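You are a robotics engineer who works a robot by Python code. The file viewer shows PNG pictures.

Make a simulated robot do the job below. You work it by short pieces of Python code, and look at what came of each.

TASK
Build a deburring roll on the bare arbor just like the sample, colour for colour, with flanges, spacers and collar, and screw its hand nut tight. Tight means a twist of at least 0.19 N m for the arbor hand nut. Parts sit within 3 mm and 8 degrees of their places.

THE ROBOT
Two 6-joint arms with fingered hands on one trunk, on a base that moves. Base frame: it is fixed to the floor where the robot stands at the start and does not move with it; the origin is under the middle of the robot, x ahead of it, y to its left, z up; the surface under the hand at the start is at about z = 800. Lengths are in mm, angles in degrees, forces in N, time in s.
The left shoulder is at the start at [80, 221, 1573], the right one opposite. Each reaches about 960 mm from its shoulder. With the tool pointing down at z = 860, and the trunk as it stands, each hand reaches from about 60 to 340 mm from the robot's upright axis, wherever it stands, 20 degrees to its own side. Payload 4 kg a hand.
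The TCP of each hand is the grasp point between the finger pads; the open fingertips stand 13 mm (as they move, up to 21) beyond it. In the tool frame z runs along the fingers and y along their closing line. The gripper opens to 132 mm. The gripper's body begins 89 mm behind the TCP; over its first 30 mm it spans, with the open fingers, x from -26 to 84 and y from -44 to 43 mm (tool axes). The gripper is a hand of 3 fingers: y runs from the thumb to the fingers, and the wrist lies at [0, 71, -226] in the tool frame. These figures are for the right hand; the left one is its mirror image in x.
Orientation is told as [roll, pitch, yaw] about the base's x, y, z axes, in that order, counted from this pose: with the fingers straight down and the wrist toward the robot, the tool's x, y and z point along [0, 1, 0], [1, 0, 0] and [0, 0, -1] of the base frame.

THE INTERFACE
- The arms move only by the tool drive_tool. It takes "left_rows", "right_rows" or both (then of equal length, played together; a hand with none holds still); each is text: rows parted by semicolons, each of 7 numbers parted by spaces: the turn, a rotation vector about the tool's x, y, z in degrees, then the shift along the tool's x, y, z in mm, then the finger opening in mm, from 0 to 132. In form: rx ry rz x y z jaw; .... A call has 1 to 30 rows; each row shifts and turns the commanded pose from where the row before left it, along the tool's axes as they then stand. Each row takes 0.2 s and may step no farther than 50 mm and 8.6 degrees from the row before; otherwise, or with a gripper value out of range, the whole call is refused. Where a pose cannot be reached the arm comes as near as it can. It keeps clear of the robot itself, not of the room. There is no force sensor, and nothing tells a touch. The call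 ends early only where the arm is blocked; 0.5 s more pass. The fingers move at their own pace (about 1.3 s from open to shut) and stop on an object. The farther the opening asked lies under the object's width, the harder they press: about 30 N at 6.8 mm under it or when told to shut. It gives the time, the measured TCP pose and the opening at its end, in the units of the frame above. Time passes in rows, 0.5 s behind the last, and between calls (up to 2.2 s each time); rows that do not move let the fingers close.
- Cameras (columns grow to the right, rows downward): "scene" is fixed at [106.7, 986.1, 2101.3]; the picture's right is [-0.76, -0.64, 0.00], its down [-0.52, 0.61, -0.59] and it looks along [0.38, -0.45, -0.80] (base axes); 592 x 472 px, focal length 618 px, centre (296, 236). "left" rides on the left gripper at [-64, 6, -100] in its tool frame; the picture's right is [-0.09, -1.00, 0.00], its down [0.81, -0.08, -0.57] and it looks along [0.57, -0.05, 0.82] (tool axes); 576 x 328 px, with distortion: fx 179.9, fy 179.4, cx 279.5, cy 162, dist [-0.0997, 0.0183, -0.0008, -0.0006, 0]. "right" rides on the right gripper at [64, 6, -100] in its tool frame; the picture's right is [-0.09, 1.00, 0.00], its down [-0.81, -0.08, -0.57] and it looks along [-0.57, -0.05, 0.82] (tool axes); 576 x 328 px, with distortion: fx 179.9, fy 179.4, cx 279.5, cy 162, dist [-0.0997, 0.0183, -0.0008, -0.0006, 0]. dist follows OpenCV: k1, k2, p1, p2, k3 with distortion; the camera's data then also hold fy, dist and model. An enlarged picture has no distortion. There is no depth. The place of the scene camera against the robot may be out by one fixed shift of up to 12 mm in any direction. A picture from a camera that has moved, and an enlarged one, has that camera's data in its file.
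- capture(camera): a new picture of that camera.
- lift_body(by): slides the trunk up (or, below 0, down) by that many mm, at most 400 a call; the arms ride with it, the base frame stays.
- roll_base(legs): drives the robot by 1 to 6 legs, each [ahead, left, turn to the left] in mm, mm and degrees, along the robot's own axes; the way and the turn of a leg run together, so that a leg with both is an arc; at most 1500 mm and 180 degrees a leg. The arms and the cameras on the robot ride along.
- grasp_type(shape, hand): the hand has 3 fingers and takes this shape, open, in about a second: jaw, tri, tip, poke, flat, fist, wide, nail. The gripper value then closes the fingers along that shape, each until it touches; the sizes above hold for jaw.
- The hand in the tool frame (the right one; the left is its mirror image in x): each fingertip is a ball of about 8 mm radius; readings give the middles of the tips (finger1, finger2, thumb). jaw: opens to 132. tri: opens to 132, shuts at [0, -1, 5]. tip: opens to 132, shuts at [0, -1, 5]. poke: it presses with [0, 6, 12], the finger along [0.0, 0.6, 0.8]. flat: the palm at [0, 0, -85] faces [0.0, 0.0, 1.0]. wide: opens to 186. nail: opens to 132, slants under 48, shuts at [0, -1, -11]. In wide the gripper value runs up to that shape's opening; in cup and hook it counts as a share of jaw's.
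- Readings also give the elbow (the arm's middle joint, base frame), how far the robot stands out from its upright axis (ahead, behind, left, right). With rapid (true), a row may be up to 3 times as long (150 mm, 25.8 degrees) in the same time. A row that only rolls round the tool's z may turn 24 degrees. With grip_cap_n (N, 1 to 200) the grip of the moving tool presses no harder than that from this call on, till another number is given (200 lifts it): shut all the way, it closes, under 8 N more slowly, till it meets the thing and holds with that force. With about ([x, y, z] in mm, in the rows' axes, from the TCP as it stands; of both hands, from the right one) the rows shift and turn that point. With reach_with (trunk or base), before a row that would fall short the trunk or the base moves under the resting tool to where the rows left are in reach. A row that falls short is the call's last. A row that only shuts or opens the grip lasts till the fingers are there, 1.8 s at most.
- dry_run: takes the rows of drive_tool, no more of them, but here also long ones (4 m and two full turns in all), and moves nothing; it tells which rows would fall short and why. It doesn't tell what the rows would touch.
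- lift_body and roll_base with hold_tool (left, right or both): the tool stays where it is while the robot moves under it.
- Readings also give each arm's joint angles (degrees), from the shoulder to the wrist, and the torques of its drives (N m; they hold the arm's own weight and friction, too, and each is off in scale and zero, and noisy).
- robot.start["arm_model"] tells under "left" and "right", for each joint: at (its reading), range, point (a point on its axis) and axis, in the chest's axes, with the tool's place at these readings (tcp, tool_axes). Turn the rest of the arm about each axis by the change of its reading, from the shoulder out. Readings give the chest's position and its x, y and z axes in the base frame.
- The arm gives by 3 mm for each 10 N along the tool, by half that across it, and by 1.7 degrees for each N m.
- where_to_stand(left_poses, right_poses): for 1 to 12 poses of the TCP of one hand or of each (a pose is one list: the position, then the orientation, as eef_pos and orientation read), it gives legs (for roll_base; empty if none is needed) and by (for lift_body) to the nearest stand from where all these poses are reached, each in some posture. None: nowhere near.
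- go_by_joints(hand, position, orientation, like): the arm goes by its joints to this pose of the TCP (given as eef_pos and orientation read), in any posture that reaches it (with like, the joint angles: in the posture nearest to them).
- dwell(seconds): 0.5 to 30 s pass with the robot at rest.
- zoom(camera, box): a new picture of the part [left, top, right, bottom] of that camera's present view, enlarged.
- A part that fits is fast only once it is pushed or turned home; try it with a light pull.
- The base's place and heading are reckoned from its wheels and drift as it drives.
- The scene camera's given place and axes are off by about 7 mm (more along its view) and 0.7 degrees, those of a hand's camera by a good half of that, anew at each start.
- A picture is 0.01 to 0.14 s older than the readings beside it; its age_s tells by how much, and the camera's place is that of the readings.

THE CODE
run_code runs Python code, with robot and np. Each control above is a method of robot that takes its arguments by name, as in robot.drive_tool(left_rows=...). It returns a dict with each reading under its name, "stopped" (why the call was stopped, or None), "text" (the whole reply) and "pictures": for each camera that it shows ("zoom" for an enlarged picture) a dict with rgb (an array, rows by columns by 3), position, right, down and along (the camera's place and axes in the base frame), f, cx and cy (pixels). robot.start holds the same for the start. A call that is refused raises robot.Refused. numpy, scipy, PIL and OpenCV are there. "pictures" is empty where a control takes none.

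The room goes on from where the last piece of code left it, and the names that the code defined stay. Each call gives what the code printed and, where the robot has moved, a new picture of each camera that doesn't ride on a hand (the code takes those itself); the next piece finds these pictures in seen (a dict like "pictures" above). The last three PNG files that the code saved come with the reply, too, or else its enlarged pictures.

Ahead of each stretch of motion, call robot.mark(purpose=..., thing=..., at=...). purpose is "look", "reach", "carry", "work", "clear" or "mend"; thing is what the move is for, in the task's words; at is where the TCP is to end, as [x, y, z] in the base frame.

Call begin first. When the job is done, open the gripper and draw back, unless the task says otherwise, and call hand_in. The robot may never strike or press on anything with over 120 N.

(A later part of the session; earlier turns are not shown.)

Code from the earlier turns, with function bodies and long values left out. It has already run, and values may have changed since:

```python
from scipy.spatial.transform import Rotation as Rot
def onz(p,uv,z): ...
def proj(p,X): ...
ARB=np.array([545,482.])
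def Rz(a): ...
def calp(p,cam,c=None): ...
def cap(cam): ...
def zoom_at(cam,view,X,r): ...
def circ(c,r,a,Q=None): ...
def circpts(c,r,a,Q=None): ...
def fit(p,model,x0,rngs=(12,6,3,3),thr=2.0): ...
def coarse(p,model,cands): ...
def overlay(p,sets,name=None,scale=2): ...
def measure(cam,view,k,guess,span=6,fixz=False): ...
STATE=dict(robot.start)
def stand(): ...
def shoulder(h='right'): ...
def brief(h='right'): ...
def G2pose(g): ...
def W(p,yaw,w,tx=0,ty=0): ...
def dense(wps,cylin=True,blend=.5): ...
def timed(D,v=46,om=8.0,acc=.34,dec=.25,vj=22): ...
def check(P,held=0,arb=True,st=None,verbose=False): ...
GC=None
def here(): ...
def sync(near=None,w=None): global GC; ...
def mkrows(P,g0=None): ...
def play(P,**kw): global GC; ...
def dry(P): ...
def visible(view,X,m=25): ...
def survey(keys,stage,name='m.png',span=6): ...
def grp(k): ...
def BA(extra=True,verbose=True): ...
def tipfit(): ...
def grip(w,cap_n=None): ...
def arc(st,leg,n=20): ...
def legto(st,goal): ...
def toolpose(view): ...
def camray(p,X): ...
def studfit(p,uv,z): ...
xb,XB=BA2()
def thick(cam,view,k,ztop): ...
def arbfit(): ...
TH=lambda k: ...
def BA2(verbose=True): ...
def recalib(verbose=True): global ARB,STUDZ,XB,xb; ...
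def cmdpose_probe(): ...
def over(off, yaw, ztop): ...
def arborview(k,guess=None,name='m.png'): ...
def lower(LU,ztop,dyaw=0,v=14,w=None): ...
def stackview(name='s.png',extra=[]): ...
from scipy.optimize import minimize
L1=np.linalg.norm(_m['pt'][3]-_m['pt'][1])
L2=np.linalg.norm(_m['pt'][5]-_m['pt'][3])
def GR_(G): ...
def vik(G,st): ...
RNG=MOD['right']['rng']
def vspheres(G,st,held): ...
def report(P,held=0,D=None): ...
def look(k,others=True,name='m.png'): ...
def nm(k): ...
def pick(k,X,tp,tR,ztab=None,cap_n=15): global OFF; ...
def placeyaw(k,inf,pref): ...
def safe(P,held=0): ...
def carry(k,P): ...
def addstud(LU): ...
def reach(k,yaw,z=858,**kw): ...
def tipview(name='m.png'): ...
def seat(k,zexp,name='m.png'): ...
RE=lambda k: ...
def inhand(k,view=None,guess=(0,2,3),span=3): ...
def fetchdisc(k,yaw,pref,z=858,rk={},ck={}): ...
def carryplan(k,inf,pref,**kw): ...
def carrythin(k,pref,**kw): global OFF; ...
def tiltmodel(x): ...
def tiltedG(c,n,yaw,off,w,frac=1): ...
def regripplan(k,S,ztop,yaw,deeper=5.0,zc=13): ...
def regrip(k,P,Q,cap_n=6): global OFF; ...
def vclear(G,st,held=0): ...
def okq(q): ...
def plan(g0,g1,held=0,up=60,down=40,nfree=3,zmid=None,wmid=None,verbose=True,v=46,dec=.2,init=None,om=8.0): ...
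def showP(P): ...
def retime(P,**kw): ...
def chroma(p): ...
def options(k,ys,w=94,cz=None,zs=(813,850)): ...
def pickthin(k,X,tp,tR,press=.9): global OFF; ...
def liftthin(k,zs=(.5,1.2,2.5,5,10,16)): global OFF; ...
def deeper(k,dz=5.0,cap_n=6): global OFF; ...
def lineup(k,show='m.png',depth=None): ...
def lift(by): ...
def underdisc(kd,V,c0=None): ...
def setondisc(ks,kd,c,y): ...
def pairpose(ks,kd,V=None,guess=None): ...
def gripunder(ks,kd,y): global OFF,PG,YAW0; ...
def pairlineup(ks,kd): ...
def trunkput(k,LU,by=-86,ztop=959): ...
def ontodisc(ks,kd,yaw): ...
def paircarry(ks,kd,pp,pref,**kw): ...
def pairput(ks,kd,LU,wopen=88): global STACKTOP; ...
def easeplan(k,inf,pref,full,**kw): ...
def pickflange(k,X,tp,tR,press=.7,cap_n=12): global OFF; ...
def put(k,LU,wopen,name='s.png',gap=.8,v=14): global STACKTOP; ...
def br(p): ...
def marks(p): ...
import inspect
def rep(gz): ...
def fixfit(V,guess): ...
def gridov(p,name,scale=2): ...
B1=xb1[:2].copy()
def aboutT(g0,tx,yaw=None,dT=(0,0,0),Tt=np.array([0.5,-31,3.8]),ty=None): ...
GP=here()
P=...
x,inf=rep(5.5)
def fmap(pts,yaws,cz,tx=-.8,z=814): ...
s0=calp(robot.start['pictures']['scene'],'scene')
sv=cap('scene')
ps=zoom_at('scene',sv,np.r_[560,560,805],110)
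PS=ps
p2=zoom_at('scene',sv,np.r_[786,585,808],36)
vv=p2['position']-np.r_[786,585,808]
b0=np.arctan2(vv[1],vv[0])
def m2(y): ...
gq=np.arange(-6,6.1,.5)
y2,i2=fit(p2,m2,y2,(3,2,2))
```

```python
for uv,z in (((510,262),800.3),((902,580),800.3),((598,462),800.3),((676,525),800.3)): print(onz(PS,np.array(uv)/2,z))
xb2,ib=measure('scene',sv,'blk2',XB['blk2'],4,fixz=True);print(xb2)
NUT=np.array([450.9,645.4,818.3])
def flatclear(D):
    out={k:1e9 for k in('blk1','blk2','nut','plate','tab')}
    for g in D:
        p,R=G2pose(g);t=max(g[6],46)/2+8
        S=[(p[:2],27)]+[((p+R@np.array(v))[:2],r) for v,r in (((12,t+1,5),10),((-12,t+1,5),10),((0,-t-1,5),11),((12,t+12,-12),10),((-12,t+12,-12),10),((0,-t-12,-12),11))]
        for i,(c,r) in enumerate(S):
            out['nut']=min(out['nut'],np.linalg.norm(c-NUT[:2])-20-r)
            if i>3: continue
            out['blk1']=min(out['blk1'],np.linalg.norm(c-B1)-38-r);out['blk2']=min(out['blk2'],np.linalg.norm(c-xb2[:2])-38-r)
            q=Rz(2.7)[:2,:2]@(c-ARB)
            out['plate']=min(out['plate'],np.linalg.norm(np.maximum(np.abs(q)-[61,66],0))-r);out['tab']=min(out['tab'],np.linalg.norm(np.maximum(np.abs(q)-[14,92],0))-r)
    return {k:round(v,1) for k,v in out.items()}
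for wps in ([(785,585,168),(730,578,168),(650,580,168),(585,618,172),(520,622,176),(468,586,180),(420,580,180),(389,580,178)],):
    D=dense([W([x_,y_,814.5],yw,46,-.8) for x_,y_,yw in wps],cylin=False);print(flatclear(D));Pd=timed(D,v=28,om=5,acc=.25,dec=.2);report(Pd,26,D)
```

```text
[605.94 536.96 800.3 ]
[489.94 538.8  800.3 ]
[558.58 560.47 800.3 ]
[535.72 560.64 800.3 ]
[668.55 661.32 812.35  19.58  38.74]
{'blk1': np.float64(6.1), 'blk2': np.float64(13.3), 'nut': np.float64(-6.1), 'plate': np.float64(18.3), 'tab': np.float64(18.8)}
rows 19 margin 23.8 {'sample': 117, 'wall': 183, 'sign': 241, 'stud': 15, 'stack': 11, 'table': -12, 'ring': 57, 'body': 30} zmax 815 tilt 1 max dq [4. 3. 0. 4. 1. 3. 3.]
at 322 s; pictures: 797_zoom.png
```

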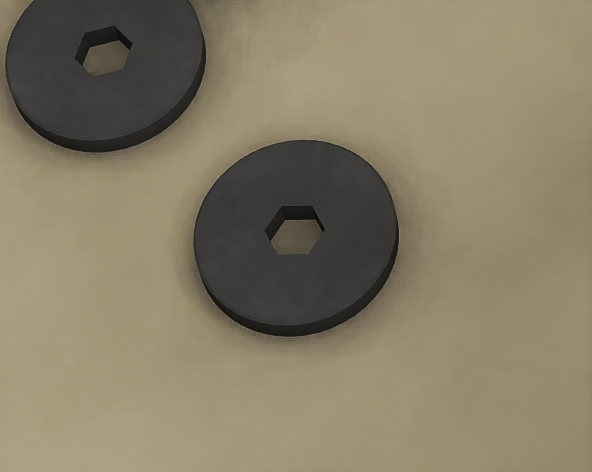

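```python
def flatclear(D):
    n=len(D);ps=np.radians(D[:,3]);ey=np.c_[np.cos(ps),np.sin(ps)];ex=np.c_[-np.sin(ps),np.cos(ps)];t=np.maximum(D[:,6],46)/2+8;p=D[:,:2]
    S=[(p,27)]+[(p+ex*a+ey*(s*(t+b))[:,None],r) for a,s,b,r in ((12,1,1,10),(-12,1,1,10),(0,-1,1,11),(12,1,10,10),(-12,1,10,10),(0,-1,10,11))]
    C=np.stack([s[0] for s in S],1);r=np.array([s[1] for s in S]);dist=lambda c,R:np.linalg.norm(C-c,axis=2)-R-r
    bx=lambda h:np.linalg.norm(np.maximum(np.abs(C-[546.5,479.5])-h,0),axis=2)-r
    return dict(nut=dist(NUT[:2],20).min(1),blk1=dist(B1,38)[:,:4].min(1),blk2=dist(xb2[:2],38)[:,:4].min(1),plate=bx([60,60])[:,:4].min(1),tab=bx([13,82])[:,:4].min(1))
def optdrag(xs,ys,yaws):
    def mk(z):
        return dense([W([785,585,814.5],166,46,-.8)]+[W([xs[i],ys[i]+10*z[2*i],814.5],yaws[i]+10*z[2*i+1],46,-.8) for i in range(len(xs))],cylin=False)
    def cost(z):
        D=mk(z)[::6];q,mg,c=vclear(D,stand(),26);f=flatclear(D);d=np.diff(D,axis=0)
        J=np.linalg.norm(d[:,:2],axis=1).sum()/30+np.abs(d[:,3]).sum()/20+.15*(np.diff(z[1::2])**2).sum()
        for v,w in [(c['stud'],24),(c['stack'],22),(c['body']+20,25),(mg,12),(f['nut'],15),(f['blk2'],12),(f['plate'],10),(f['tab'],10),(f['blk1'],6)]: J+=.02*(np.maximum(w-v,0)**2).sum()
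        return J
    s=minimize(cost,np.zeros(2*len(xs)),method='L-BFGS-B',options=dict(maxiter=60,eps=1e-3));D=mk(s.x)
    print([(xs[i],round(ys[i]+10*s.x[2*i]),round(yaws[i]+10*s.x[2*i+1])) for i in range(len(xs))],'cost %.1f'%s.fun,{k:round(v.min(),1) for k,v in flatclear(D).items()});report(timed(D,v=28,om=5),26,D);return D
Ds=optdrag([720,650,590,530,480,430,389],[578,580,610,610,575,570,570],[166,166,168,170,175,178,178])
Dn=optdrag([720,650,590,530,480,430,395],[578,580,615,680,708,712,712],[168,172,180,190,200,205,210])
```

```text
[(720, 579, 159), (650, 579, 159), (590, 633, 159), (530, 606, 152), (480, 571, 174), (430, 577, 173), (389, 571, 173)] cost 33.6 {'nut': np.float64(7.5), 'blk1': np.float64(6.1), 'blk2': np.float64(8.6), 'plate': np.float64(10.1), 'tab': np.float64(4.2)}
rows 20 margin 21.1 {'sample': 118, 'wall': 183, 'sign': 244, 'stud': 21, 'stack': 18, 'table': -12, 'ring': 39, 'body': 22} zmax 815 tilt 1 max dq [4. 3. 0. 4. 1. 4. 4.]
[(720, 574, 159), (650, 585, 158), (590, 622, 176), (530, 697, 194), (480, 728, 213), (430, 705, 213), (395, 701, 213)] cost 20.3 {'nut': np.float64(14.1), 'blk1': np.float64(6.1), 'blk2': np.float64(9.2), 'plate': np.float64(35.5), 'tab': np.float64(35.3)}
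rows 22 margin 28.9 {'sample': 118, 'wall': 183, 'sign': 242, 'stud': 20, 'stack': 20, 'table': -12, 'ring': 69, 'body': 3} zmax 814 tilt 1 max dq [4. 3. 0. 4. 1. 4. 3.]
at 322 s; pictures: none, as the robot has not moved
```

```python
from scipy.signal import lfilter
def lagsim(P,g0=None,tau=.125):
    g0=GC if g0 is None else g0;Q=np.vstack([g0,P]+[P[-1]]*4);t=np.arange(len(Q))*.2;tt=np.arange(0,t[-1],.02);U=np.stack([np.interp(tt,t,Q[:,k]) for k in range(7)],1)-g0
    a=np.exp(-.02/tau)
    for _ in range(2): U=lfilter([1-a],[1,-a],U,axis=0)
    return U+g0
g=here();g[6]=31
a=W([795,581.5,824],162,60,-10);b=W([786.4,584.7,821.5],161,60,-3.5);c=W([786.4,584.7,814.2],161,57,-.8)
P1=timed(dense([g,a,b,c],cylin=False,blend=[(.3,.5),(.4,.6)]),v=12,om=4,acc=.6,dec=.3);cl=c.copy();cl[6]=38
print(P1.round(1),{k:round(v.min(),1) for k,v in flatclear(P1[-3:]).items()})
D1=dense([cl,W([730,574,814.2],160,38,-.8),W([650,577,814.2],159,38,-.8),W([604,612,814.2],159,38,-.8)],cylin=False);P2=timed(D1,v=26,acc=.3,dec=.22)
print({k:round(v.min(),1) for k,v in flatclear(lagsim(P2,cl)).items()});report(P2,26,D1)
safe(np.vstack([P1,cl,P2]),26)
robot.mark(purpose='mend',thing='collar',at=list(c[:3].round()))
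play(np.vstack([P1,c,cl,cl]),grip_cap_n=8)
x,inf=rep(4.8)
assert inf['inl']>.6 and 42<STATE['right_gripper_width']<50 and x[2]<6.3
robot.mark(purpose='carry',thing='collar',at=list(P2[-1,:3].round()))
play(P2)
x,inf=rep(4.8)
V=cap('right');overlay(V,[(proj(V,circ(NUT,20,np.linspace(0,6.28,24))),'cyan'),(proj(V,np.array([[558.6,560.5,800.3],[535.7,560.6,800.3],[490,538.8,800.3]])),'magenta')],'c.png')
```

```text
[[798.3 580.  821.  162.  -11.5   0.   37.8]
 [795.1 581.4 823.3 161.9  -9.9   0.   56.2]
 [789.9 583.4 822.5 161.4  -6.1   0.   60. ]
 [786.9 584.5 819.9 161.1  -3.2   0.   59.3]
 [786.4 584.7 815.9 161.   -1.4   0.   57.7]
 [786.4 584.7 814.2 161.   -0.8   0.   57. ]] {'nut': np.float64(262.6), 'blk1': np.float64(5.5), 'blk2': np.float64(52.7), 'plate': np.float64(137.4), 'tab': np.float64(178.5)}
{'nut': np.float64(84.5), 'blk1': np.float64(5.0), 'blk2': np.float64(12.4), 'plate': np.float64(32.2), 'tab': np.float64(37.3)}
rows 12 margin 32.1 {'sample': 121, 'wall': 183, 'sign': 242, 'stud': 18, 'stack': 14, 'table': -13, 'ring': 66, 'body': 27} zmax 814 tilt 1 max dq [3. 3. 0. 4. 1. 3. 2.]
t 325.0 at [786.4 584.7 814.2 161.   -0.8   0.   38. ] err [-0.7  0.9  0.   0.1  0.3  0. ] w 45.2 chest z 1539.4
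in hand [ 1.19 -0.51  4.6   0.31 -0.05  6.39  0.  ] inl 0.90 tool [787.35 585.98 814.88] [0.95 1.28 0.68] 
tips [[11.9, 29.8, 5.4], [-11.7, 30.3, 5.0], [0.1, -33.3, 3.4]] depth under top [ 0.63  0.25 -1.02] radial gap [-1.85 -0.6  -1.19] 
tq [-0.5, 11.87, -0.84, 3.38, 0.04, 0.07, 0.25] top z [787.4  584.7  810.27]
t 327.9 at [604.  612.  814.2 159.   -0.8   0.   38. ] err [ 0.  -0.2  1.  -0.   0.3 -0.2] w 44.6 chest z 1539.4
in hand [ 1.28 -0.83  4.1   0.6  -0.86  6.39  0.  ] inl 0.88 tool [604.11 612.27 814.2 ] [ 0.11  0.27 -0.  ] 
tips [[11.8, 27.9, 4.9], [-11.6, 28.4, 5.1], [-0.6, -32.1, 4.1]] depth under top [0.34 0.89 0.36] radial gap [-3.4  -2.06 -2.68] 
tq [-1.9, 11.15, -0.77, 4.19, 0.06, 0.12, 0.3] top z [604.41 610.8  810.09]
at 328 s; pictures: scene, m.png, c.png
```

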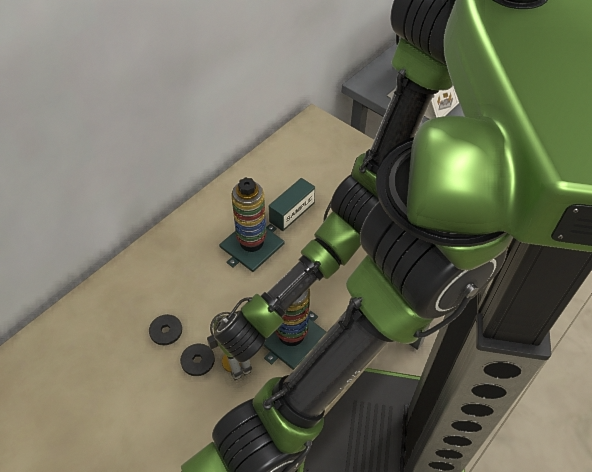

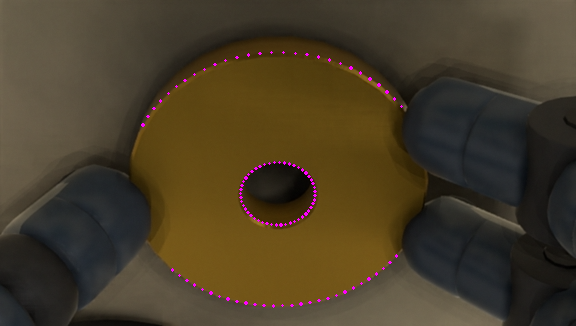

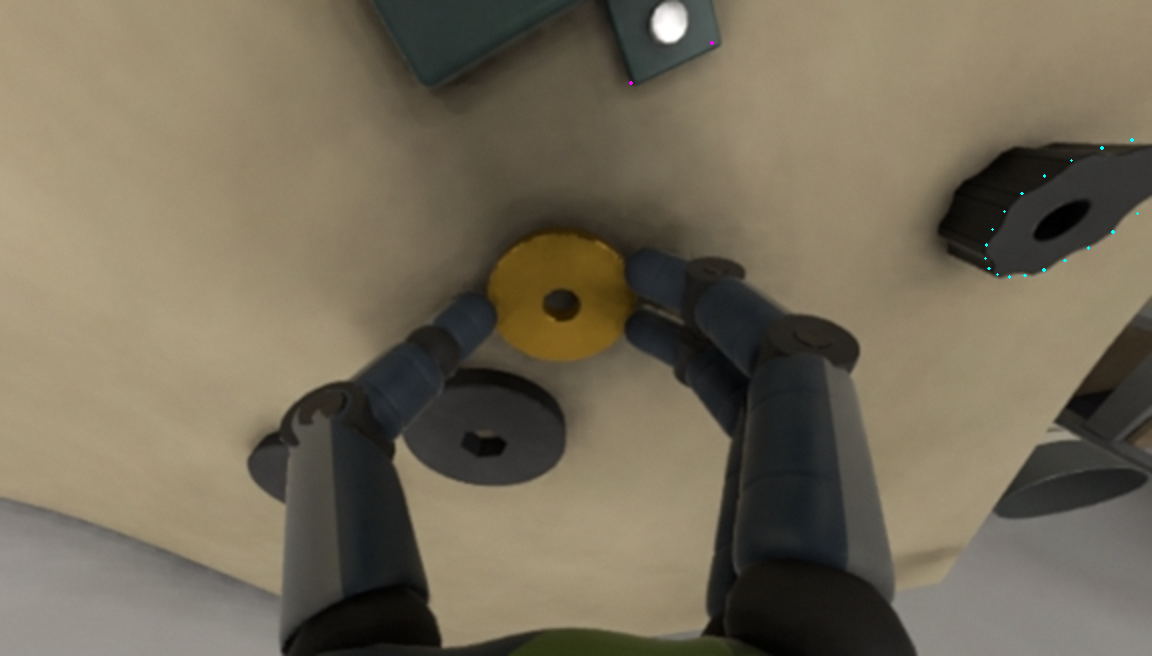

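```python
for uv in ((1148,292),(1060,415),(995,513)): print(onz(V,np.array(uv)/2,800.3))
g=here()
xs=[570,530,485,440,384];ys=[622,604,574,574,572];yaws=[158,158,172,175,175]
def mk(z): return dense([g]+[W([xs[i],ys[i]+10*z[2*i],814.3],yaws[i]+10*z[2*i+1],38,-.8) for i in range(len(xs))],cylin=False)
def cost(z):
    D=mk(z)[::5];q,mg,c=vclear(D,stand(),26);f=flatclear(D);d=np.diff(D,axis=0)
    J=np.linalg.norm(d[:,:2],axis=1).sum()/30+np.abs(d[:,3]).sum()/20+.25*(np.diff(z[1::2])**2).sum()+.02*(z**2).sum()
    for v,w,k in [(c['stud'],20,1),(c['stack'],16,1),(c['body']+20,25,1),(mg,12,1),(f['nut'],14,3),(f['blk2'],12,3),(f['plate'],12,3),(f['tab'],12,3)]: J+=.02*k*(np.maximum(w-v,0)**2).sum()
    return J
s=minimize(cost,np.zeros(10),method='L-BFGS-B',options=dict(maxiter=80,eps=1e-3));D2=mk(s.x);print([(xs[i],round(ys[i]+10*s.x[2*i]),round(yaws[i]+10*s.x[2*i+1])) for i in range(5)])
P2=timed(D2,v=19,om=4,acc=.3,dec=.2);print({k:round(v.min(),1) for k,v in flatclear(D2).items()},{k:round(v.min(),1) for k,v in flatclear(lagsim(P2)).items()});report(P2,26,D2);print(P2.round(1))
```

```text
[384.88 718.78 800.3 ]
[383.13 809.5  800.3 ]
[382.38 945.41 800.3 ]
[(570, 635, 159), (530, 600, 157), (485, 579, 180), (440, 587, 179), (384, 574, 179)]
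{'nut': np.float64(10.2), 'blk1': np.float64(106.5), 'blk2': np.float64(16.2), 'plate': np.float64(16.0), 'tab': np.float64(9.5)} {'nut': np.float64(10.0), 'blk1': np.float64(106.5), 'blk2': np.float64(16.2), 'plate': np.float64(17.3), 'tab': np.float64(10.0)}
rows 19 margin 23.8 {'sample': 236, 'wall': 366, 'sign': 326, 'stud': 36, 'stack': 11, 'table': -13, 'ring': 40, 'body': 21} zmax 814 tilt 1 max dq [3. 2. 0. 3. 1. 2. 2.]
[[601.3 613.8 814.2 159.   -0.8   0.   38. ]
 [594.4 618.6 814.2 158.9  -0.8   0.   38. ]
 [583.  625.9 814.3 158.8  -0.8   0.   38. ]
 [565.7 627.1 814.3 158.4  -0.8   0.   38. ]
 [550.3 617.9 814.3 157.9  -0.8   0.   38. ]
 [536.1 606.7 814.3 158.7  -0.8   0.   38. ]
 [522.3 597.5 814.3 162.2  -0.8   0.   38. ]
 [512.6 592.2 814.3 166.   -0.8   0.   38. ]
 [504.7 588.4 814.3 169.8  -0.8   0.   38. ]
 [495.6 585.  814.3 173.6  -0.8   0.   38. ]
 [482.7 582.4 814.3 177.4  -0.8   0.   38. ]
 [464.6 582.7 814.3 179.5  -0.8   0.   38. ]
 [446.7 584.7 814.3 179.4  -0.8   0.   38. ]
 [428.7 583.7 814.3 179.3  -0.8   0.   38. ]
 [412.9 581.  814.3 179.3  -0.8   0.   38. ]
 [400.7 578.2 814.3 179.3  -0.8   0.   38. ]
 [391.8 576.1 814.3 179.3  -0.8   0.   38. ]
 [386.2 574.8 814.3 179.3  -0.8   0.   38. ]
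 [384.  574.3 814.3 179.3  -0.8   0.   38. ]]
at 328 s; pictures: none, as the robot has not moved
```

```python
xs[-1]=400;ys[-1]=574;D2=mk(s.x);P2=timed(D2,v=19,om=4,acc=.3,dec=.2);print({k:round(v.min(),1) for k,v in flatclear(lagsim(P2)).items()});safe(P2,26)
robot.mark(purpose='carry',thing='collar',at=list(P2[-1,:3].round()))
play(P2)
x,inf=rep(4.2)
V=cap('right');overlay(V,[(proj(V,np.array([[385,y,800.3] for y in range(480,760,10)])),'cyan')],'c.png')
p=zoom_at('right',V,inf['c'],75);PZ=p;overlay(p,[(proj(p,np.array([[385,y,800.3] for y in range(480,700,10)])),'cyan')],'b.png')
```

```text
{'nut': np.float64(10.0), 'blk1': np.float64(106.5), 'blk2': np.float64(16.2), 'plate': np.float64(17.3), 'tab': np.float64(10.0)}
t 331.9 at [400.  576.3 814.3 179.3  -0.8   0.   38. ] err [-0.5   2.88  1.5  -0.12 -0.   -0.2 ] w 43.1 chest z 1539.4
in hand [ 1.03 -1.41  4.45  0.45 -2.16  6.82  0.  ] inl 0.88 tool [398.65 578.21 816.27] [-1.35  1.89  1.97] 
tips [[12.5, 27.1, 5.4], [-11.8, 26.8, 4.6], [-0.6, -32.1, 4.1]] depth under top [ 0.29  0.41 -0.05] radial gap [-3.27 -3.01 -3.27] 
tq [-2.08, 6.69, -0.84, 2.77, 0.58, 0.08, 0.1] top z [399.99 577.19 811.8 ]
at 332 s; pictures: scene, m.png, c.png, b.png
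```

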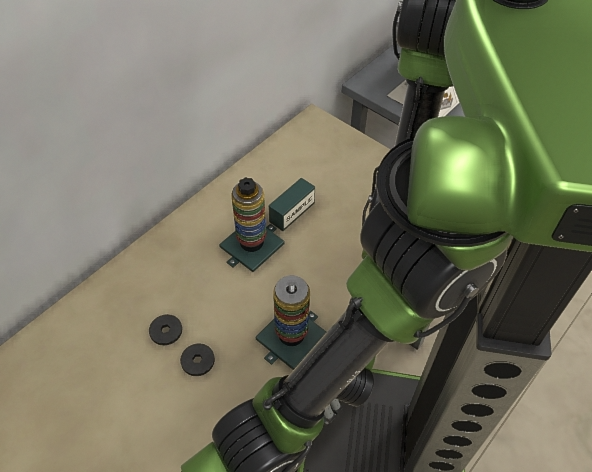

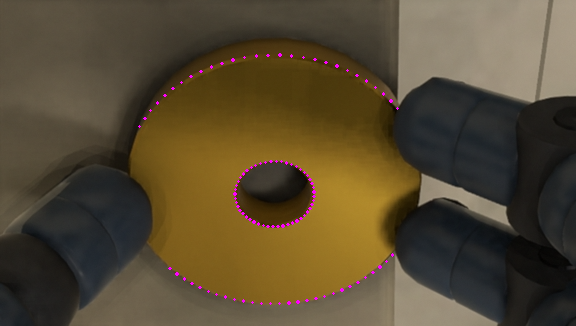

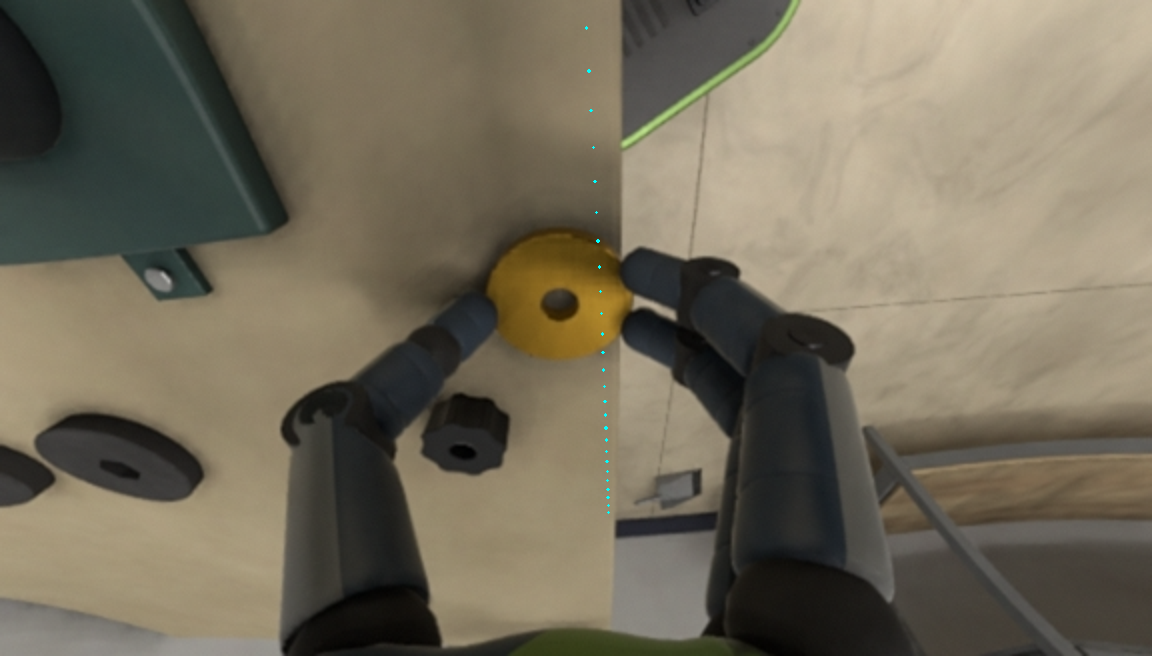

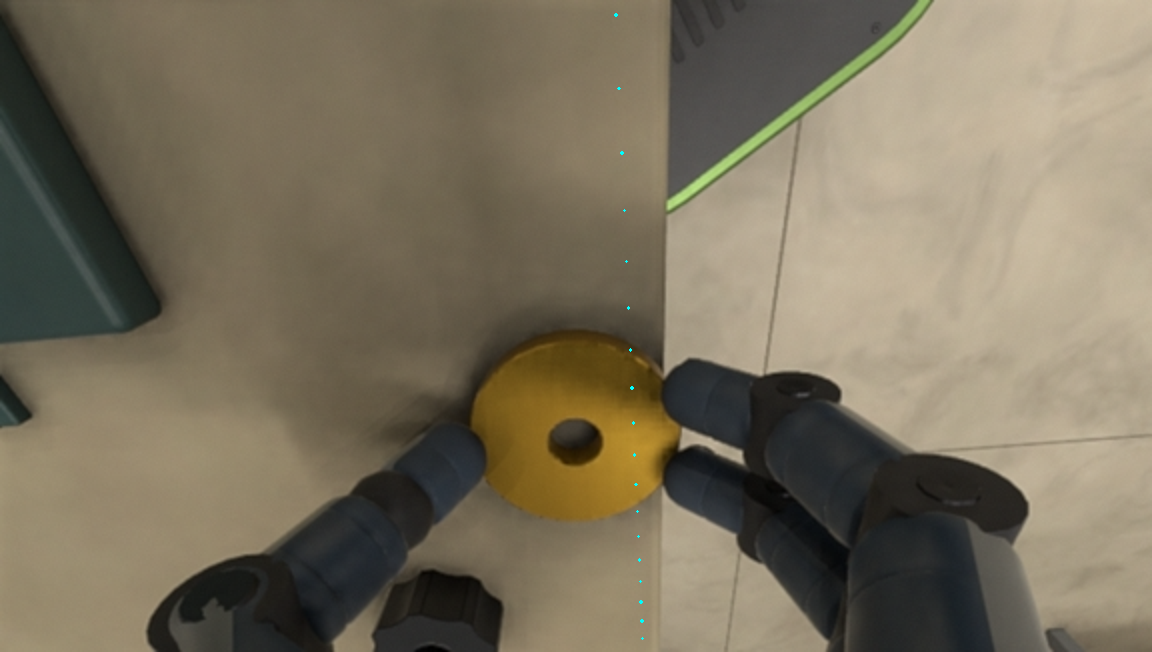

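```python
GP=here();Tt=np.array([-.6,-32,4.0])
P=np.array([aboutT(GP,t,dT=(dx,0,dz),Tt=Tt) for t,dx,dz in ((-.8,-2.5,.2),(0.5,-6,.4),(3,-8,.5),(6,-8,.5),(7.6,-8,.5),(8.1,-8,.5))]);print(P.round(1));safe(P,26)
robot.mark(purpose='work',thing='collar',at=list(P[-1,:3].round()))
play(P)
def inh2(guess,tilt=0,show='m.png'):
    V=cap('right');tp,tR=toolpose(V);p=zoom_at('right',V,tp+tR@np.array(guess,float),32);Fl=tR@np.diag([1,-1,-1.])
    a=np.radians(np.r_[np.arange(-55,56,4),np.arange(125,236,4)])
    def m(x):
        Q=Fl@Rot.from_rotvec([x[3],x[4],0],degrees=True).as_matrix();c=tp+tR@x[:3]
        P,T=circpts(c,25.55,a,Q);P2,T2=circpts(c,x[5],np.linspace(0,2*np.pi,48,endpoint=False),Q);return np.r_[P,P2],np.r_[T,T2]
    best=None
    for dz in (-3,-1.5,0,1.5,3):
      for tl in (tilt-4,tilt,tilt+4):
        gq=np.arange(-4,4.1,.7);x=coarse(p,m,[[guess[0]+i,guess[1]+j,guess[2]+dz,tl,0,6.45] for i in gq for j in gq]);y,i=fit(p,m,x,(5,3,2,2),thr=1.5)
        sc=i['inl']-.25*abs(y[5]-6.42)-.3*i['med']
        if best is None or sc>best[0]: best=(sc,y,i)
    _,x,i=best;Q=Fl@Rot.from_rotvec([x[3],x[4],0],degrees=True).as_matrix();c=tp+tR@x[:3];T=tp+np.array(STATE['right_fingertips'])@tR.T;L=(T-c)@Q
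    print('in hand',x.round(2),'inl %.2f'%i['inl'],'top',c.round(1),'normal(deg)',(Q[:2,2]*57.3).round(1),'tips under top',(-L[:,2]).round(1),'radius',np.hypot(L[:,0],L[:,1]).round(1),'tool-GC',(tp-GC[:3]).round(1),'tq',STATE['right_joint torques'])
    if show: overlay(p,[(i['uv'],'magenta')],show,scale=2)
    return x,dict(i,c=c,n=Q[:,2],tp=tp,tR=tR,p=p,V=V)
x,inf=inh2((1,-1.4,0),-8)
```

```text
[[397.5 576.3 814.5 179.3  -0.8   0.   38. ]
 [393.9 576.3 814.  179.3   0.5   0.   38. ]
 [391.8 576.3 812.7 179.3   3.    0.   38. ]
 [391.7 576.3 811.  179.3   6.    0.   38. ]
 [391.7 576.3 810.1 179.3   7.6   0.   38. ]
 [391.7 576.3 809.8 179.3   8.1   0.   38. ]]
t 333.6 at [391.7 576.3 809.8 179.3   8.1   0.   38. ] err [-1.7   0.67  2.   -0.02 -0.    0.  ] w 44.0 chest z 1539.6
in hand [-0.24 -2.36  3.26 -8.28 -0.66  6.94] inl 0.85 top [391.4 577.9 809.8] normal(deg) [0.2 0.6] tips under top [ 5.2  6.2 -3.5] radius [32.2 32.5 29.6] tool-GC [-3.1  1.4  2.9] tq [-1.16, 9.47, -0.84, 3.48, -0.1, 0.14, 0.29]
at 334 s; pictures: scene, m.png
```

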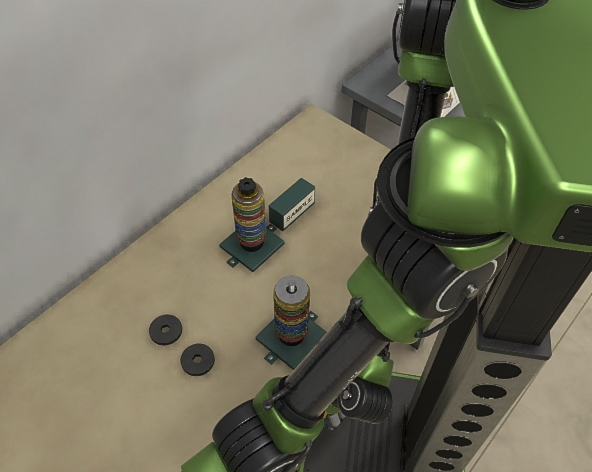

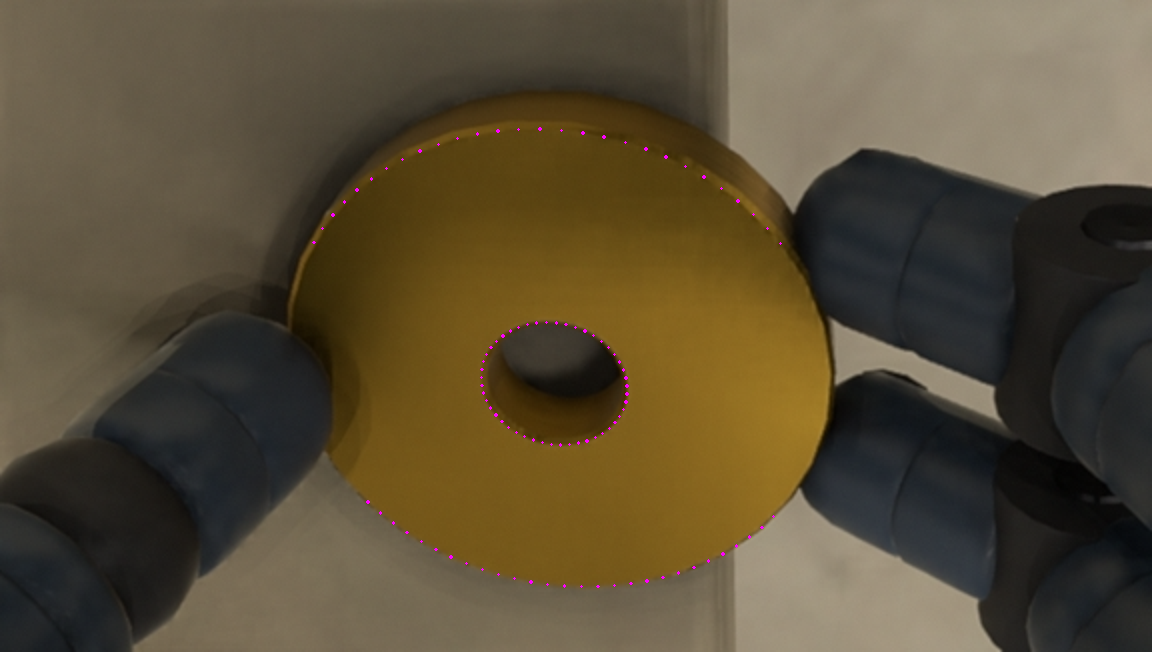

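```python
G1=here();o=G1.copy();o[6]=52
a=aboutT(o,10.5,dT=(-.5,0,-.2),Tt=Tt);b=aboutT(o,12.3,dT=(-.7,0,-.5),Tt=Tt);c=b.copy();c[6]=36
P=np.array([o,a,b,b,c,c]);safe(P,26)
robot.mark(purpose='reach',thing='collar',at=list(b[:3].round()))
play(P,grip_cap_n=10)
x,inf=inh2((0,-2,-1),-12);print(STATE['right_fingertips'])
```

```text
t 337.0 at [391.1 576.3 806.9 179.3  12.3   0.   36. ] err [-4.02  1.68  0.96 -0.11  0.1  -0.1 ] w 31.1 chest z 1539.6
in hand [ -2.27   2.54  -5.56 -14.57  -0.67   6.14] inl 0.27 top [383.6 579.8 813.6] normal(deg) [2.2 0.5] tips under top [15.  13.6  1.6] radius [19.8 18.  28.2] tool-GC [-3.9  1.1  1.8] tq [0.14, 10.24, -0.89, 4.4, -0.71, -0.21, 0.18]
[[12.0, 19.8, 5.3], [-12.5, 20.2, 4.0], [0.5, -24.2, 3.0]]
at 337 s; pictures: scene, m.png
```

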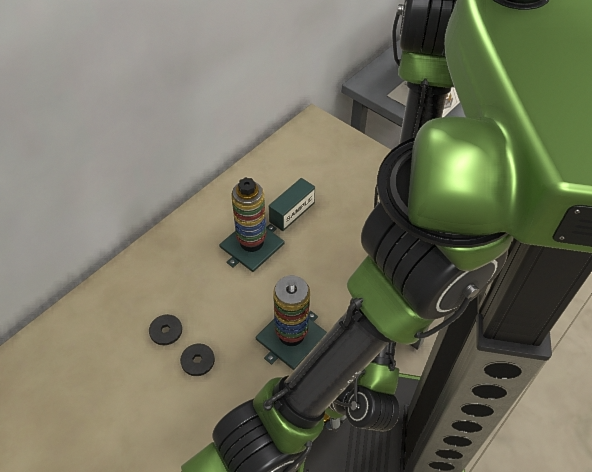

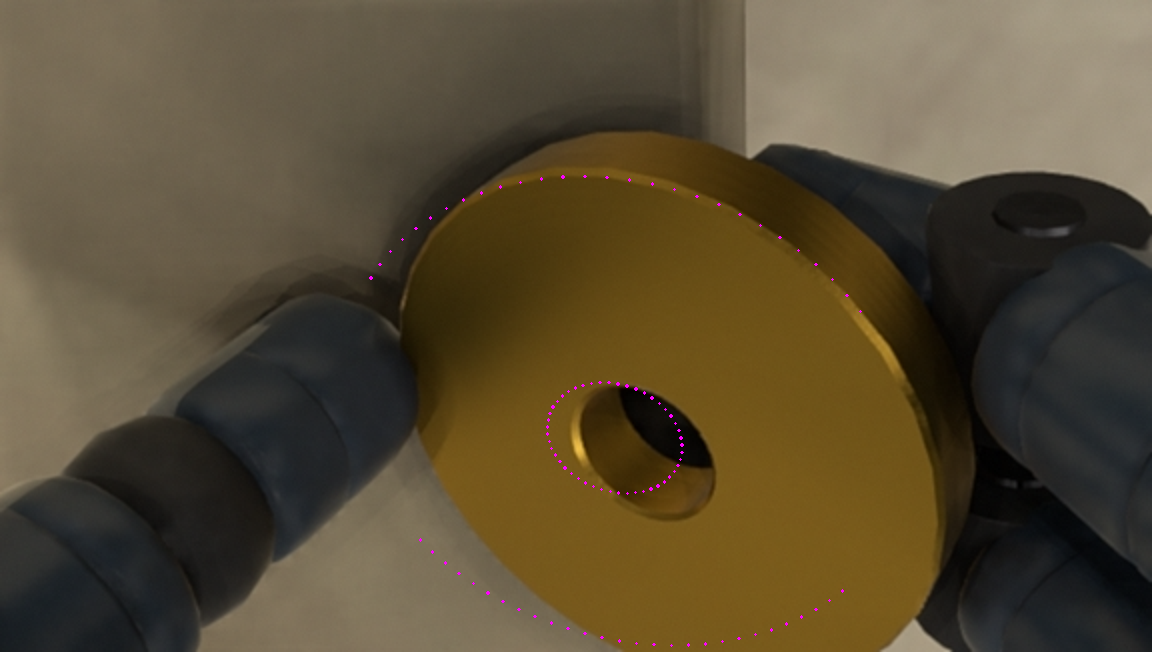

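```python
V=cap('right');tp,tR=toolpose(V);p=zoom_at('right',V,tp+tR@np.array([0,2,-12.]),48);Fl=tR@np.diag([1,-1,-1.])
def mcol(x,a=np.linspace(0,2*np.pi,72,endpoint=False)):
    Q=Fl@Rot.from_rotvec([x[3],x[4],0],degrees=True).as_matrix();c=tp+tR@x[:3]
    P,T=circpts(c,25.55,a,Q);P2,T2=circpts(c,6.45,np.linspace(0,2*np.pi,48,endpoint=False),Q);return np.r_[P,P2],np.r_[T,T2]
best=None
for tl in (-30,-38,-46):
  for z in (-8,-12,-16):
    gq=np.arange(-6,6.1,1);x=coarse(p,mcol,[[i,4+j,z,tl,0] for i in gq for j in gq]);y,i=fit(p,mcol,x,(8,5,3,2,2),thr=1.5)
    if best is None or i['inl']>best[1]['inl']: best=(y,i)
x,i=best;Q=Fl@Rot.from_rotvec([x[3],x[4],0],degrees=True).as_matrix();c=tp+tR@x[:3];T=tp+np.array(STATE['right_fingertips'])@tR.T
print(x.round(2),i['inl'],'top',c.round(1),'n',Q[:,2].round(3),'tilt',np.degrees(np.arccos(Q[2,2])),'tips world',T.round(1),'tips local',((T-c)@Q).round(1),'tool',tp)
print('low bottom edge',(circpts(c-8*Q[:,2],25.6,np.linspace(0,6.28,60),Q)[0])[:,2].min())
overlay(p,[(i['uv'],'magenta')],'a.png',scale=2);overlay(V,[],'b.png')
sv=cap('scene');ps=zoom_at('scene',sv,np.r_[385,577,830],70);overlay(ps,[],'c.png',scale=2)
```

```text
[  0.53   5.22 -11.35 -30.91  -0.19] 0.7666666666666667 top [379.7 577.  818.7] n [ 0.32 -0.    0.95] tilt 18.500718201836516 tips world [[368.9 565.7 799.3]
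 [368.6 590.2 800.5]
 [411.5 576.6 811. ]] tips local [[ 11.4  -3.9 -21.8]
 [-13.1  -5.  -20.8]
 [ -0.   32.6   2.8]] tool [387.26 577.45 808.72]
low bottom edge 802.9691896840989
at 337 s; pictures: a.png, b.png, c.png
```

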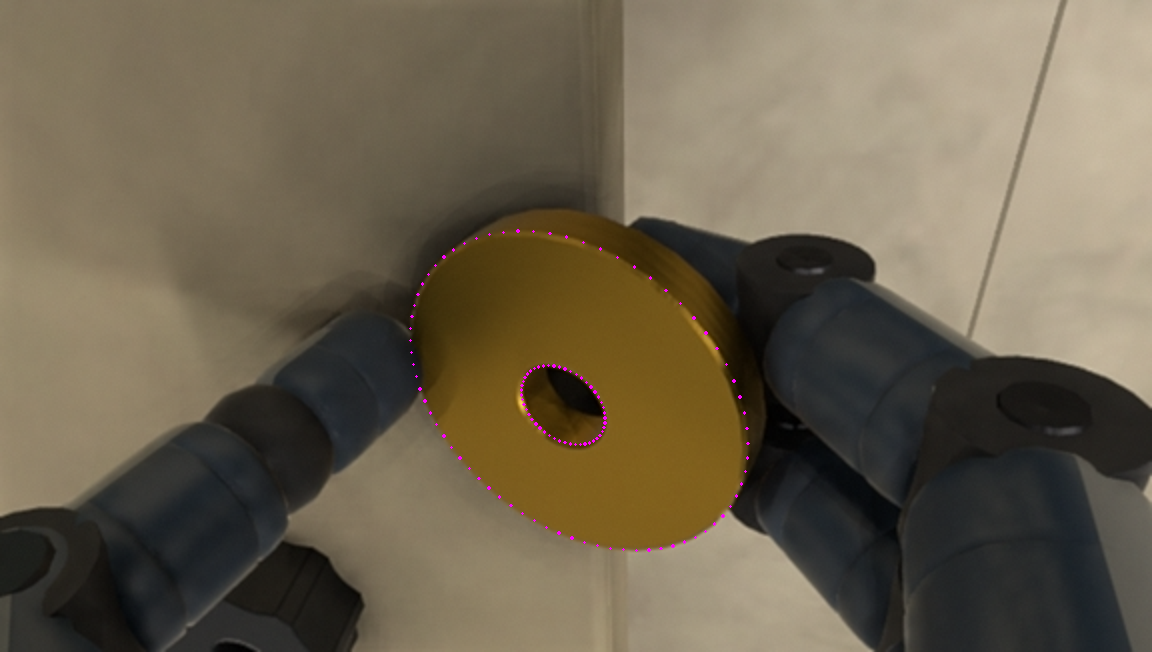

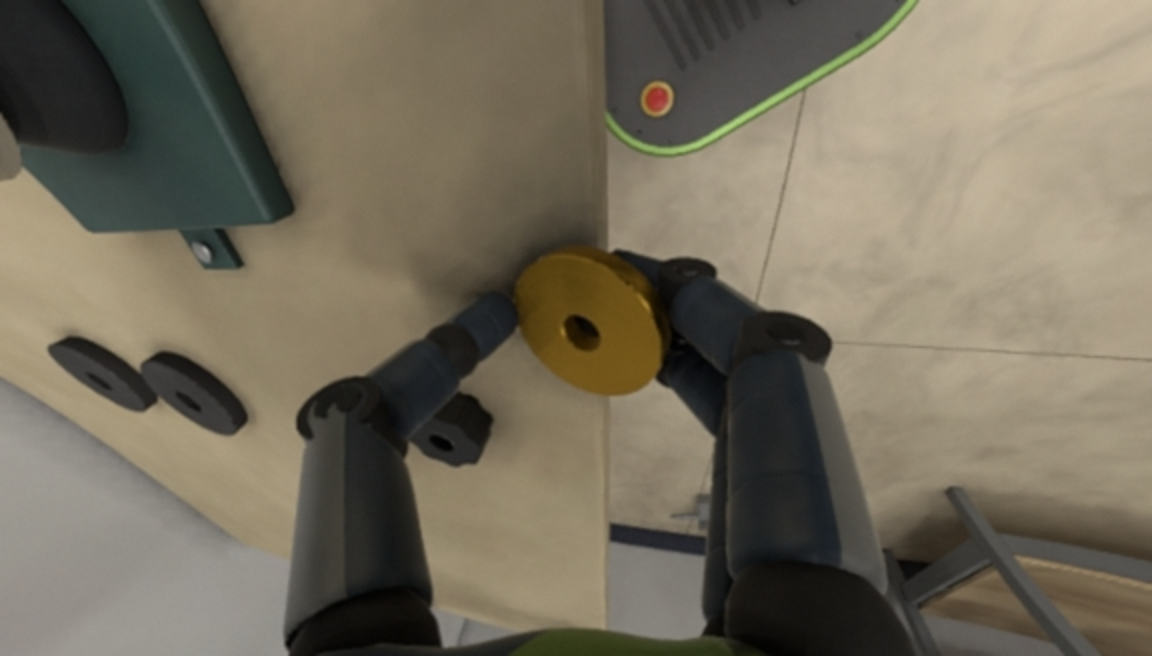

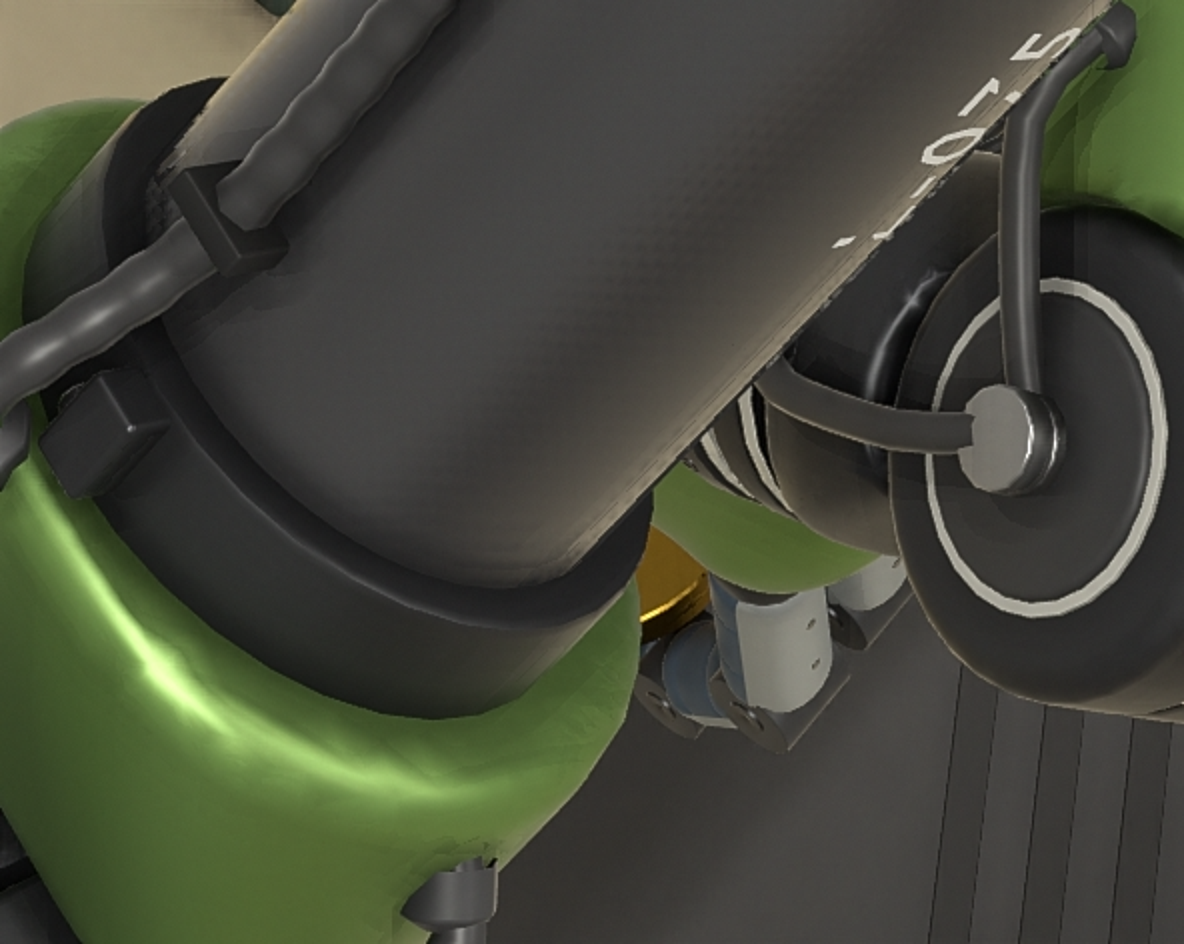

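```python
print(GC,STATE['t'])
G2=here();o=G2.copy();o[6]=40;Tt=np.array([0,-28.5,3.8]);p_,R_=G2pose(o);print('thumb cmd',p_+R_@Tt)
dz=810.1-(p_+R_@Tt)[2]
P=np.array([aboutT(o,t,dT=(dx,0,dz*f),Tt=Tt) for t,dx,f in ((10.5,0,.6),(6.5,0,1),(2,0,1),(-1.5,1,1),(-3,4,1),(-3,9,1),(-3,14,1),(-3,17,1),(-3,18,1))]);P[0,6]=40
print(P.round(1));safe(P,26)
robot.mark(purpose='mend',thing='collar',at=list(P[-1,:3].round()))
play(P,grip_cap_n=5)
def fitcol(zs=(-8,-12,-16),tls=(-20,-28,-36),y0=4,show='a.png'):
    V=cap('right');tp,tR=toolpose(V);p=zoom_at('right',V,tp+tR@np.array([0,y0/2,np.mean(zs)]),44);Fl=tR@np.diag([1,-1,-1.])
    def mcol(x,a=np.linspace(0,2*np.pi,72,endpoint=False)):
        Q=Fl@Rot.from_rotvec([x[3],x[4],0],degrees=True).as_matrix();c=tp+tR@x[:3]
        P,T=circpts(c,25.55,a,Q);P2,T2=circpts(c,6.45,np.linspace(0,2*np.pi,48,endpoint=False),Q);return np.r_[P,P2],np.r_[T,T2]
    best=None
    for tl in tls:
      for z in zs:
        gq=np.arange(-6,6.1,1);x=coarse(p,mcol,[[i,y0+j,z,tl,0] for i in gq for j in gq]);y,i=fit(p,mcol,x,(8,5,3,2,2),thr=1.5)
        if best is None or i['inl']>best[1]['inl']: best=(y,i)
    x,i=best;Q=Fl@Rot.from_rotvec([x[3],x[4],0],degrees=True).as_matrix();c=tp+tR@x[:3];T=tp+np.array(STATE['right_fingertips'])@tR.T
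    Bm=circpts(c-8*Q[:,2],25.6,np.linspace(0,6.28,120),Q)[0];L=(T-c)@Q
    print('in hand',x.round(2),'inl %.2f'%i['inl'],'top',c.round(1),'n(deg)',(Q[:2,2]*57.3).round(1),'lowest',Bm[Bm[:,2].argmin()].round(1),'\ntips world',T.round(1).tolist(),'under top',(-L[:,2]).round(1),'radius',np.hypot(L[:,0],L[:,1]).round(1),'tool-GC',(tp-GC[:3]).round(1),'tq',STATE['right_joint torques'])
    if show: overlay(p,[(i['uv'][::2],'magenta')],show,scale=2)
    return x,dict(i,c=c,Q=Q,tp=tp,tR=tR,p=p,V=V,T=T)
x,inf=fitcol(zs=(-4,-8,-12),tls=(-14,-22,-30))
```

```text
[391.12 576.32 806.94 179.32  12.3    0.    36.  ] 337.0
thumb cmd [419.78 575.98 809.3 ]
[[391.1 576.3 808.3 179.3  10.5   0.   40. ]
 [391.  576.3 810.6 179.3   6.5   0.   40. ]
 [391.2 576.3 812.9 179.3   2.    0.   40. ]
 [392.4 576.3 814.6 179.3  -1.5   0.   40. ]
 [395.5 576.3 815.4 179.3  -3.    0.   40. ]
 [400.5 576.3 815.4 179.3  -3.    0.   40. ]
 [405.5 576.3 815.4 179.3  -3.    0.   40. ]
 [408.5 576.3 815.4 179.3  -3.    0.   40. ]
 [409.5 576.3 815.4 179.3  -3.    0.   40. ]]
t 339.2 at [409.5 576.3 815.4 179.3  -3.    0.   40. ] err [-1.62  0.98 -0.69 -0.11 -0.    0.2 ] w 39.1 chest z 1539.6
in hand [  0.57   2.72  -6.84 -27.28   0.45] inl 0.81 top [405.8 576.5 821.8] n(deg) [29.  -0.6] lowest [423.8 576.6 802. ] 
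tips world [[384.0, 565.3, 811.0], [383.0, 589.1, 813.2], [435.5, 576.7, 809.4]] under top [20.3 19.1 -4.3] radius [17.6 19.7 31.9] tool-GC [-1.4  0.7 -0.6] tq [0.44, 8.54, -0.76, 5.41, -0.75, -0.11, 0.1]
at 339 s; pictures: scene, a.png
```

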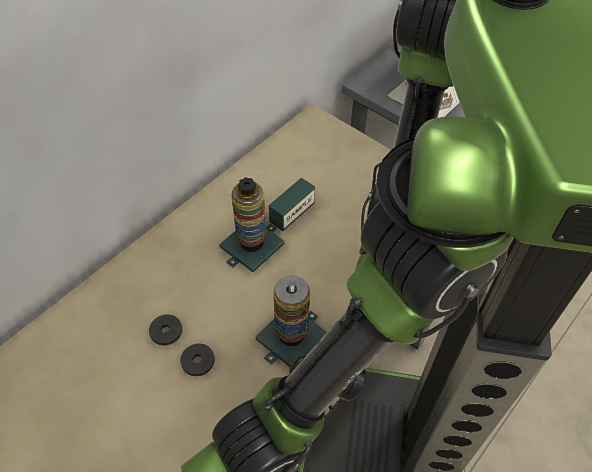

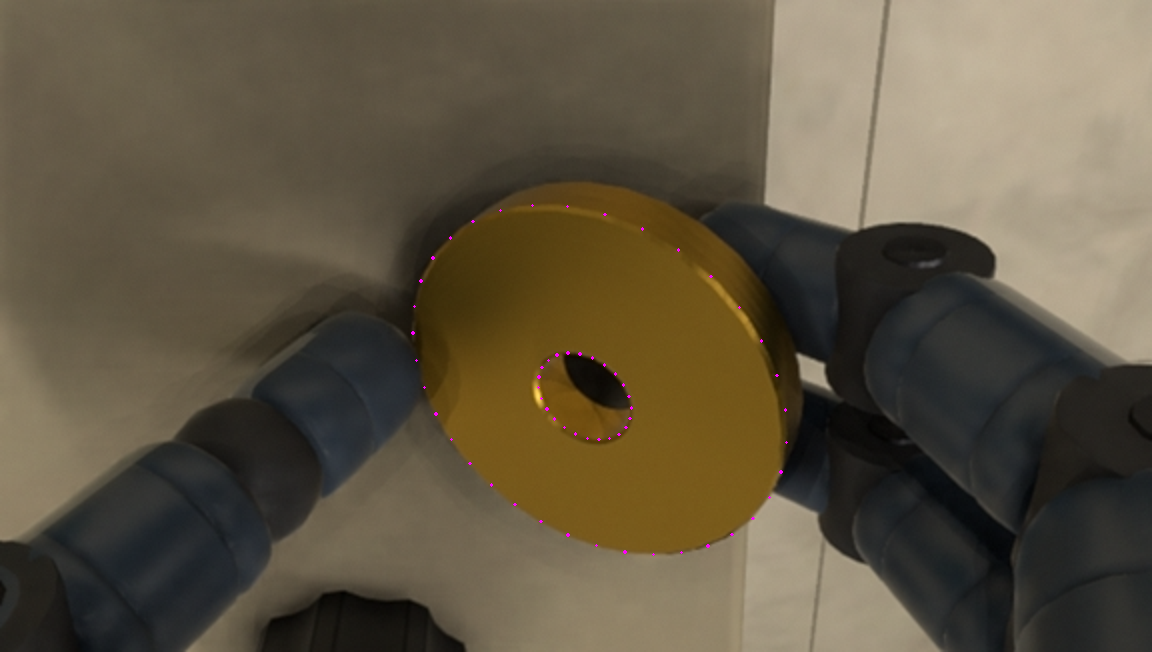

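```python
G3=here();p_,R_=G2pose(G3);T0=p_+R_@np.array([0,-28.0,3.8]);print(T0)
def byThumb(T,w,tx,yaw=179.32):
    g=W([0,0,0],yaw,w,tx);g[:3]=np.asarray(T)-G2pose(g)[1]@np.array([0,-(w/2+8.7),3.9]);return g
P=np.array([byThumb([T0[0]+dx,T0[1],810.2],w,tx) for dx,w,tx in ((-.5,43,-3),(-1.5,48,-2.5),(-3,52.5,-1.5),(-4.5,55.5,.5),(-5.5,56,3.2),(-6,56,5.6),(-6,56,6.8))])
for g in P:
    p_,R_=G2pose(g);print(g.round(1),(p_+R_@np.array([0,g[6]/2+8,5])).round(1))
safe(P,26);robot.mark(purpose='mend',thing='collar',at=list(P[-1,:3].round()))
play(P)
x,inf=fitcol(zs=(2,-1,-4),tls=(-5,-9,-14),y0=-1)
```

```text
[437.28 575.99 810.13]
[406.8 576.3 815.7 179.3  -3.    0.   43. ] [377.1 576.7 812.2]
[403.3 576.4 815.5 179.3  -2.5   0.   48. ] [371.1 576.8 811.9]
[399.4 576.4 815.  179.3  -1.5   0.   52.5] [365.1 576.8 810.9]
[396.3 576.4 813.8 179.3   0.5   0.   55.5] [360.6 576.8 808.5]
[394.9 576.4 812.  179.3   3.2   0.   56. ] [359.3 576.9 805. ]
[394.4 576.4 810.5 179.3   5.6   0.   56. ] [359.  576.8 802. ]
[394.4 576.4 809.7 179.3   6.8   0.   56. ] [359.2 576.8 800.5]
t 341.1 at [394.4 576.4 809.7 179.3   6.8   0.   56. ] err [-0.98  0.17  0.07 -0.13  0.1   0.1 ] w 57.2 chest z 1539.6
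in hand [ 0.34 -3.08 -0.46 -7.07 -0.32] inl 0.75 top [397.6 577.3 810. ] n(deg) [0.2 0.4] lowest [409.  600.2 801.8] 
tips world [[360.2, 566.3, 800.6], [360.0, 590.7, 799.3], [433.3, 577.9, 809.5]] under top [ 9.6 10.7  0.4] radius [38.9 39.9 35.7] tool-GC [ 0.2  1.3 -0.6] tq [-0.91, 11.29, -0.87, 4.6, -0.32, 0.02, 0.21]
at 342 s; pictures: scene, a.png
```

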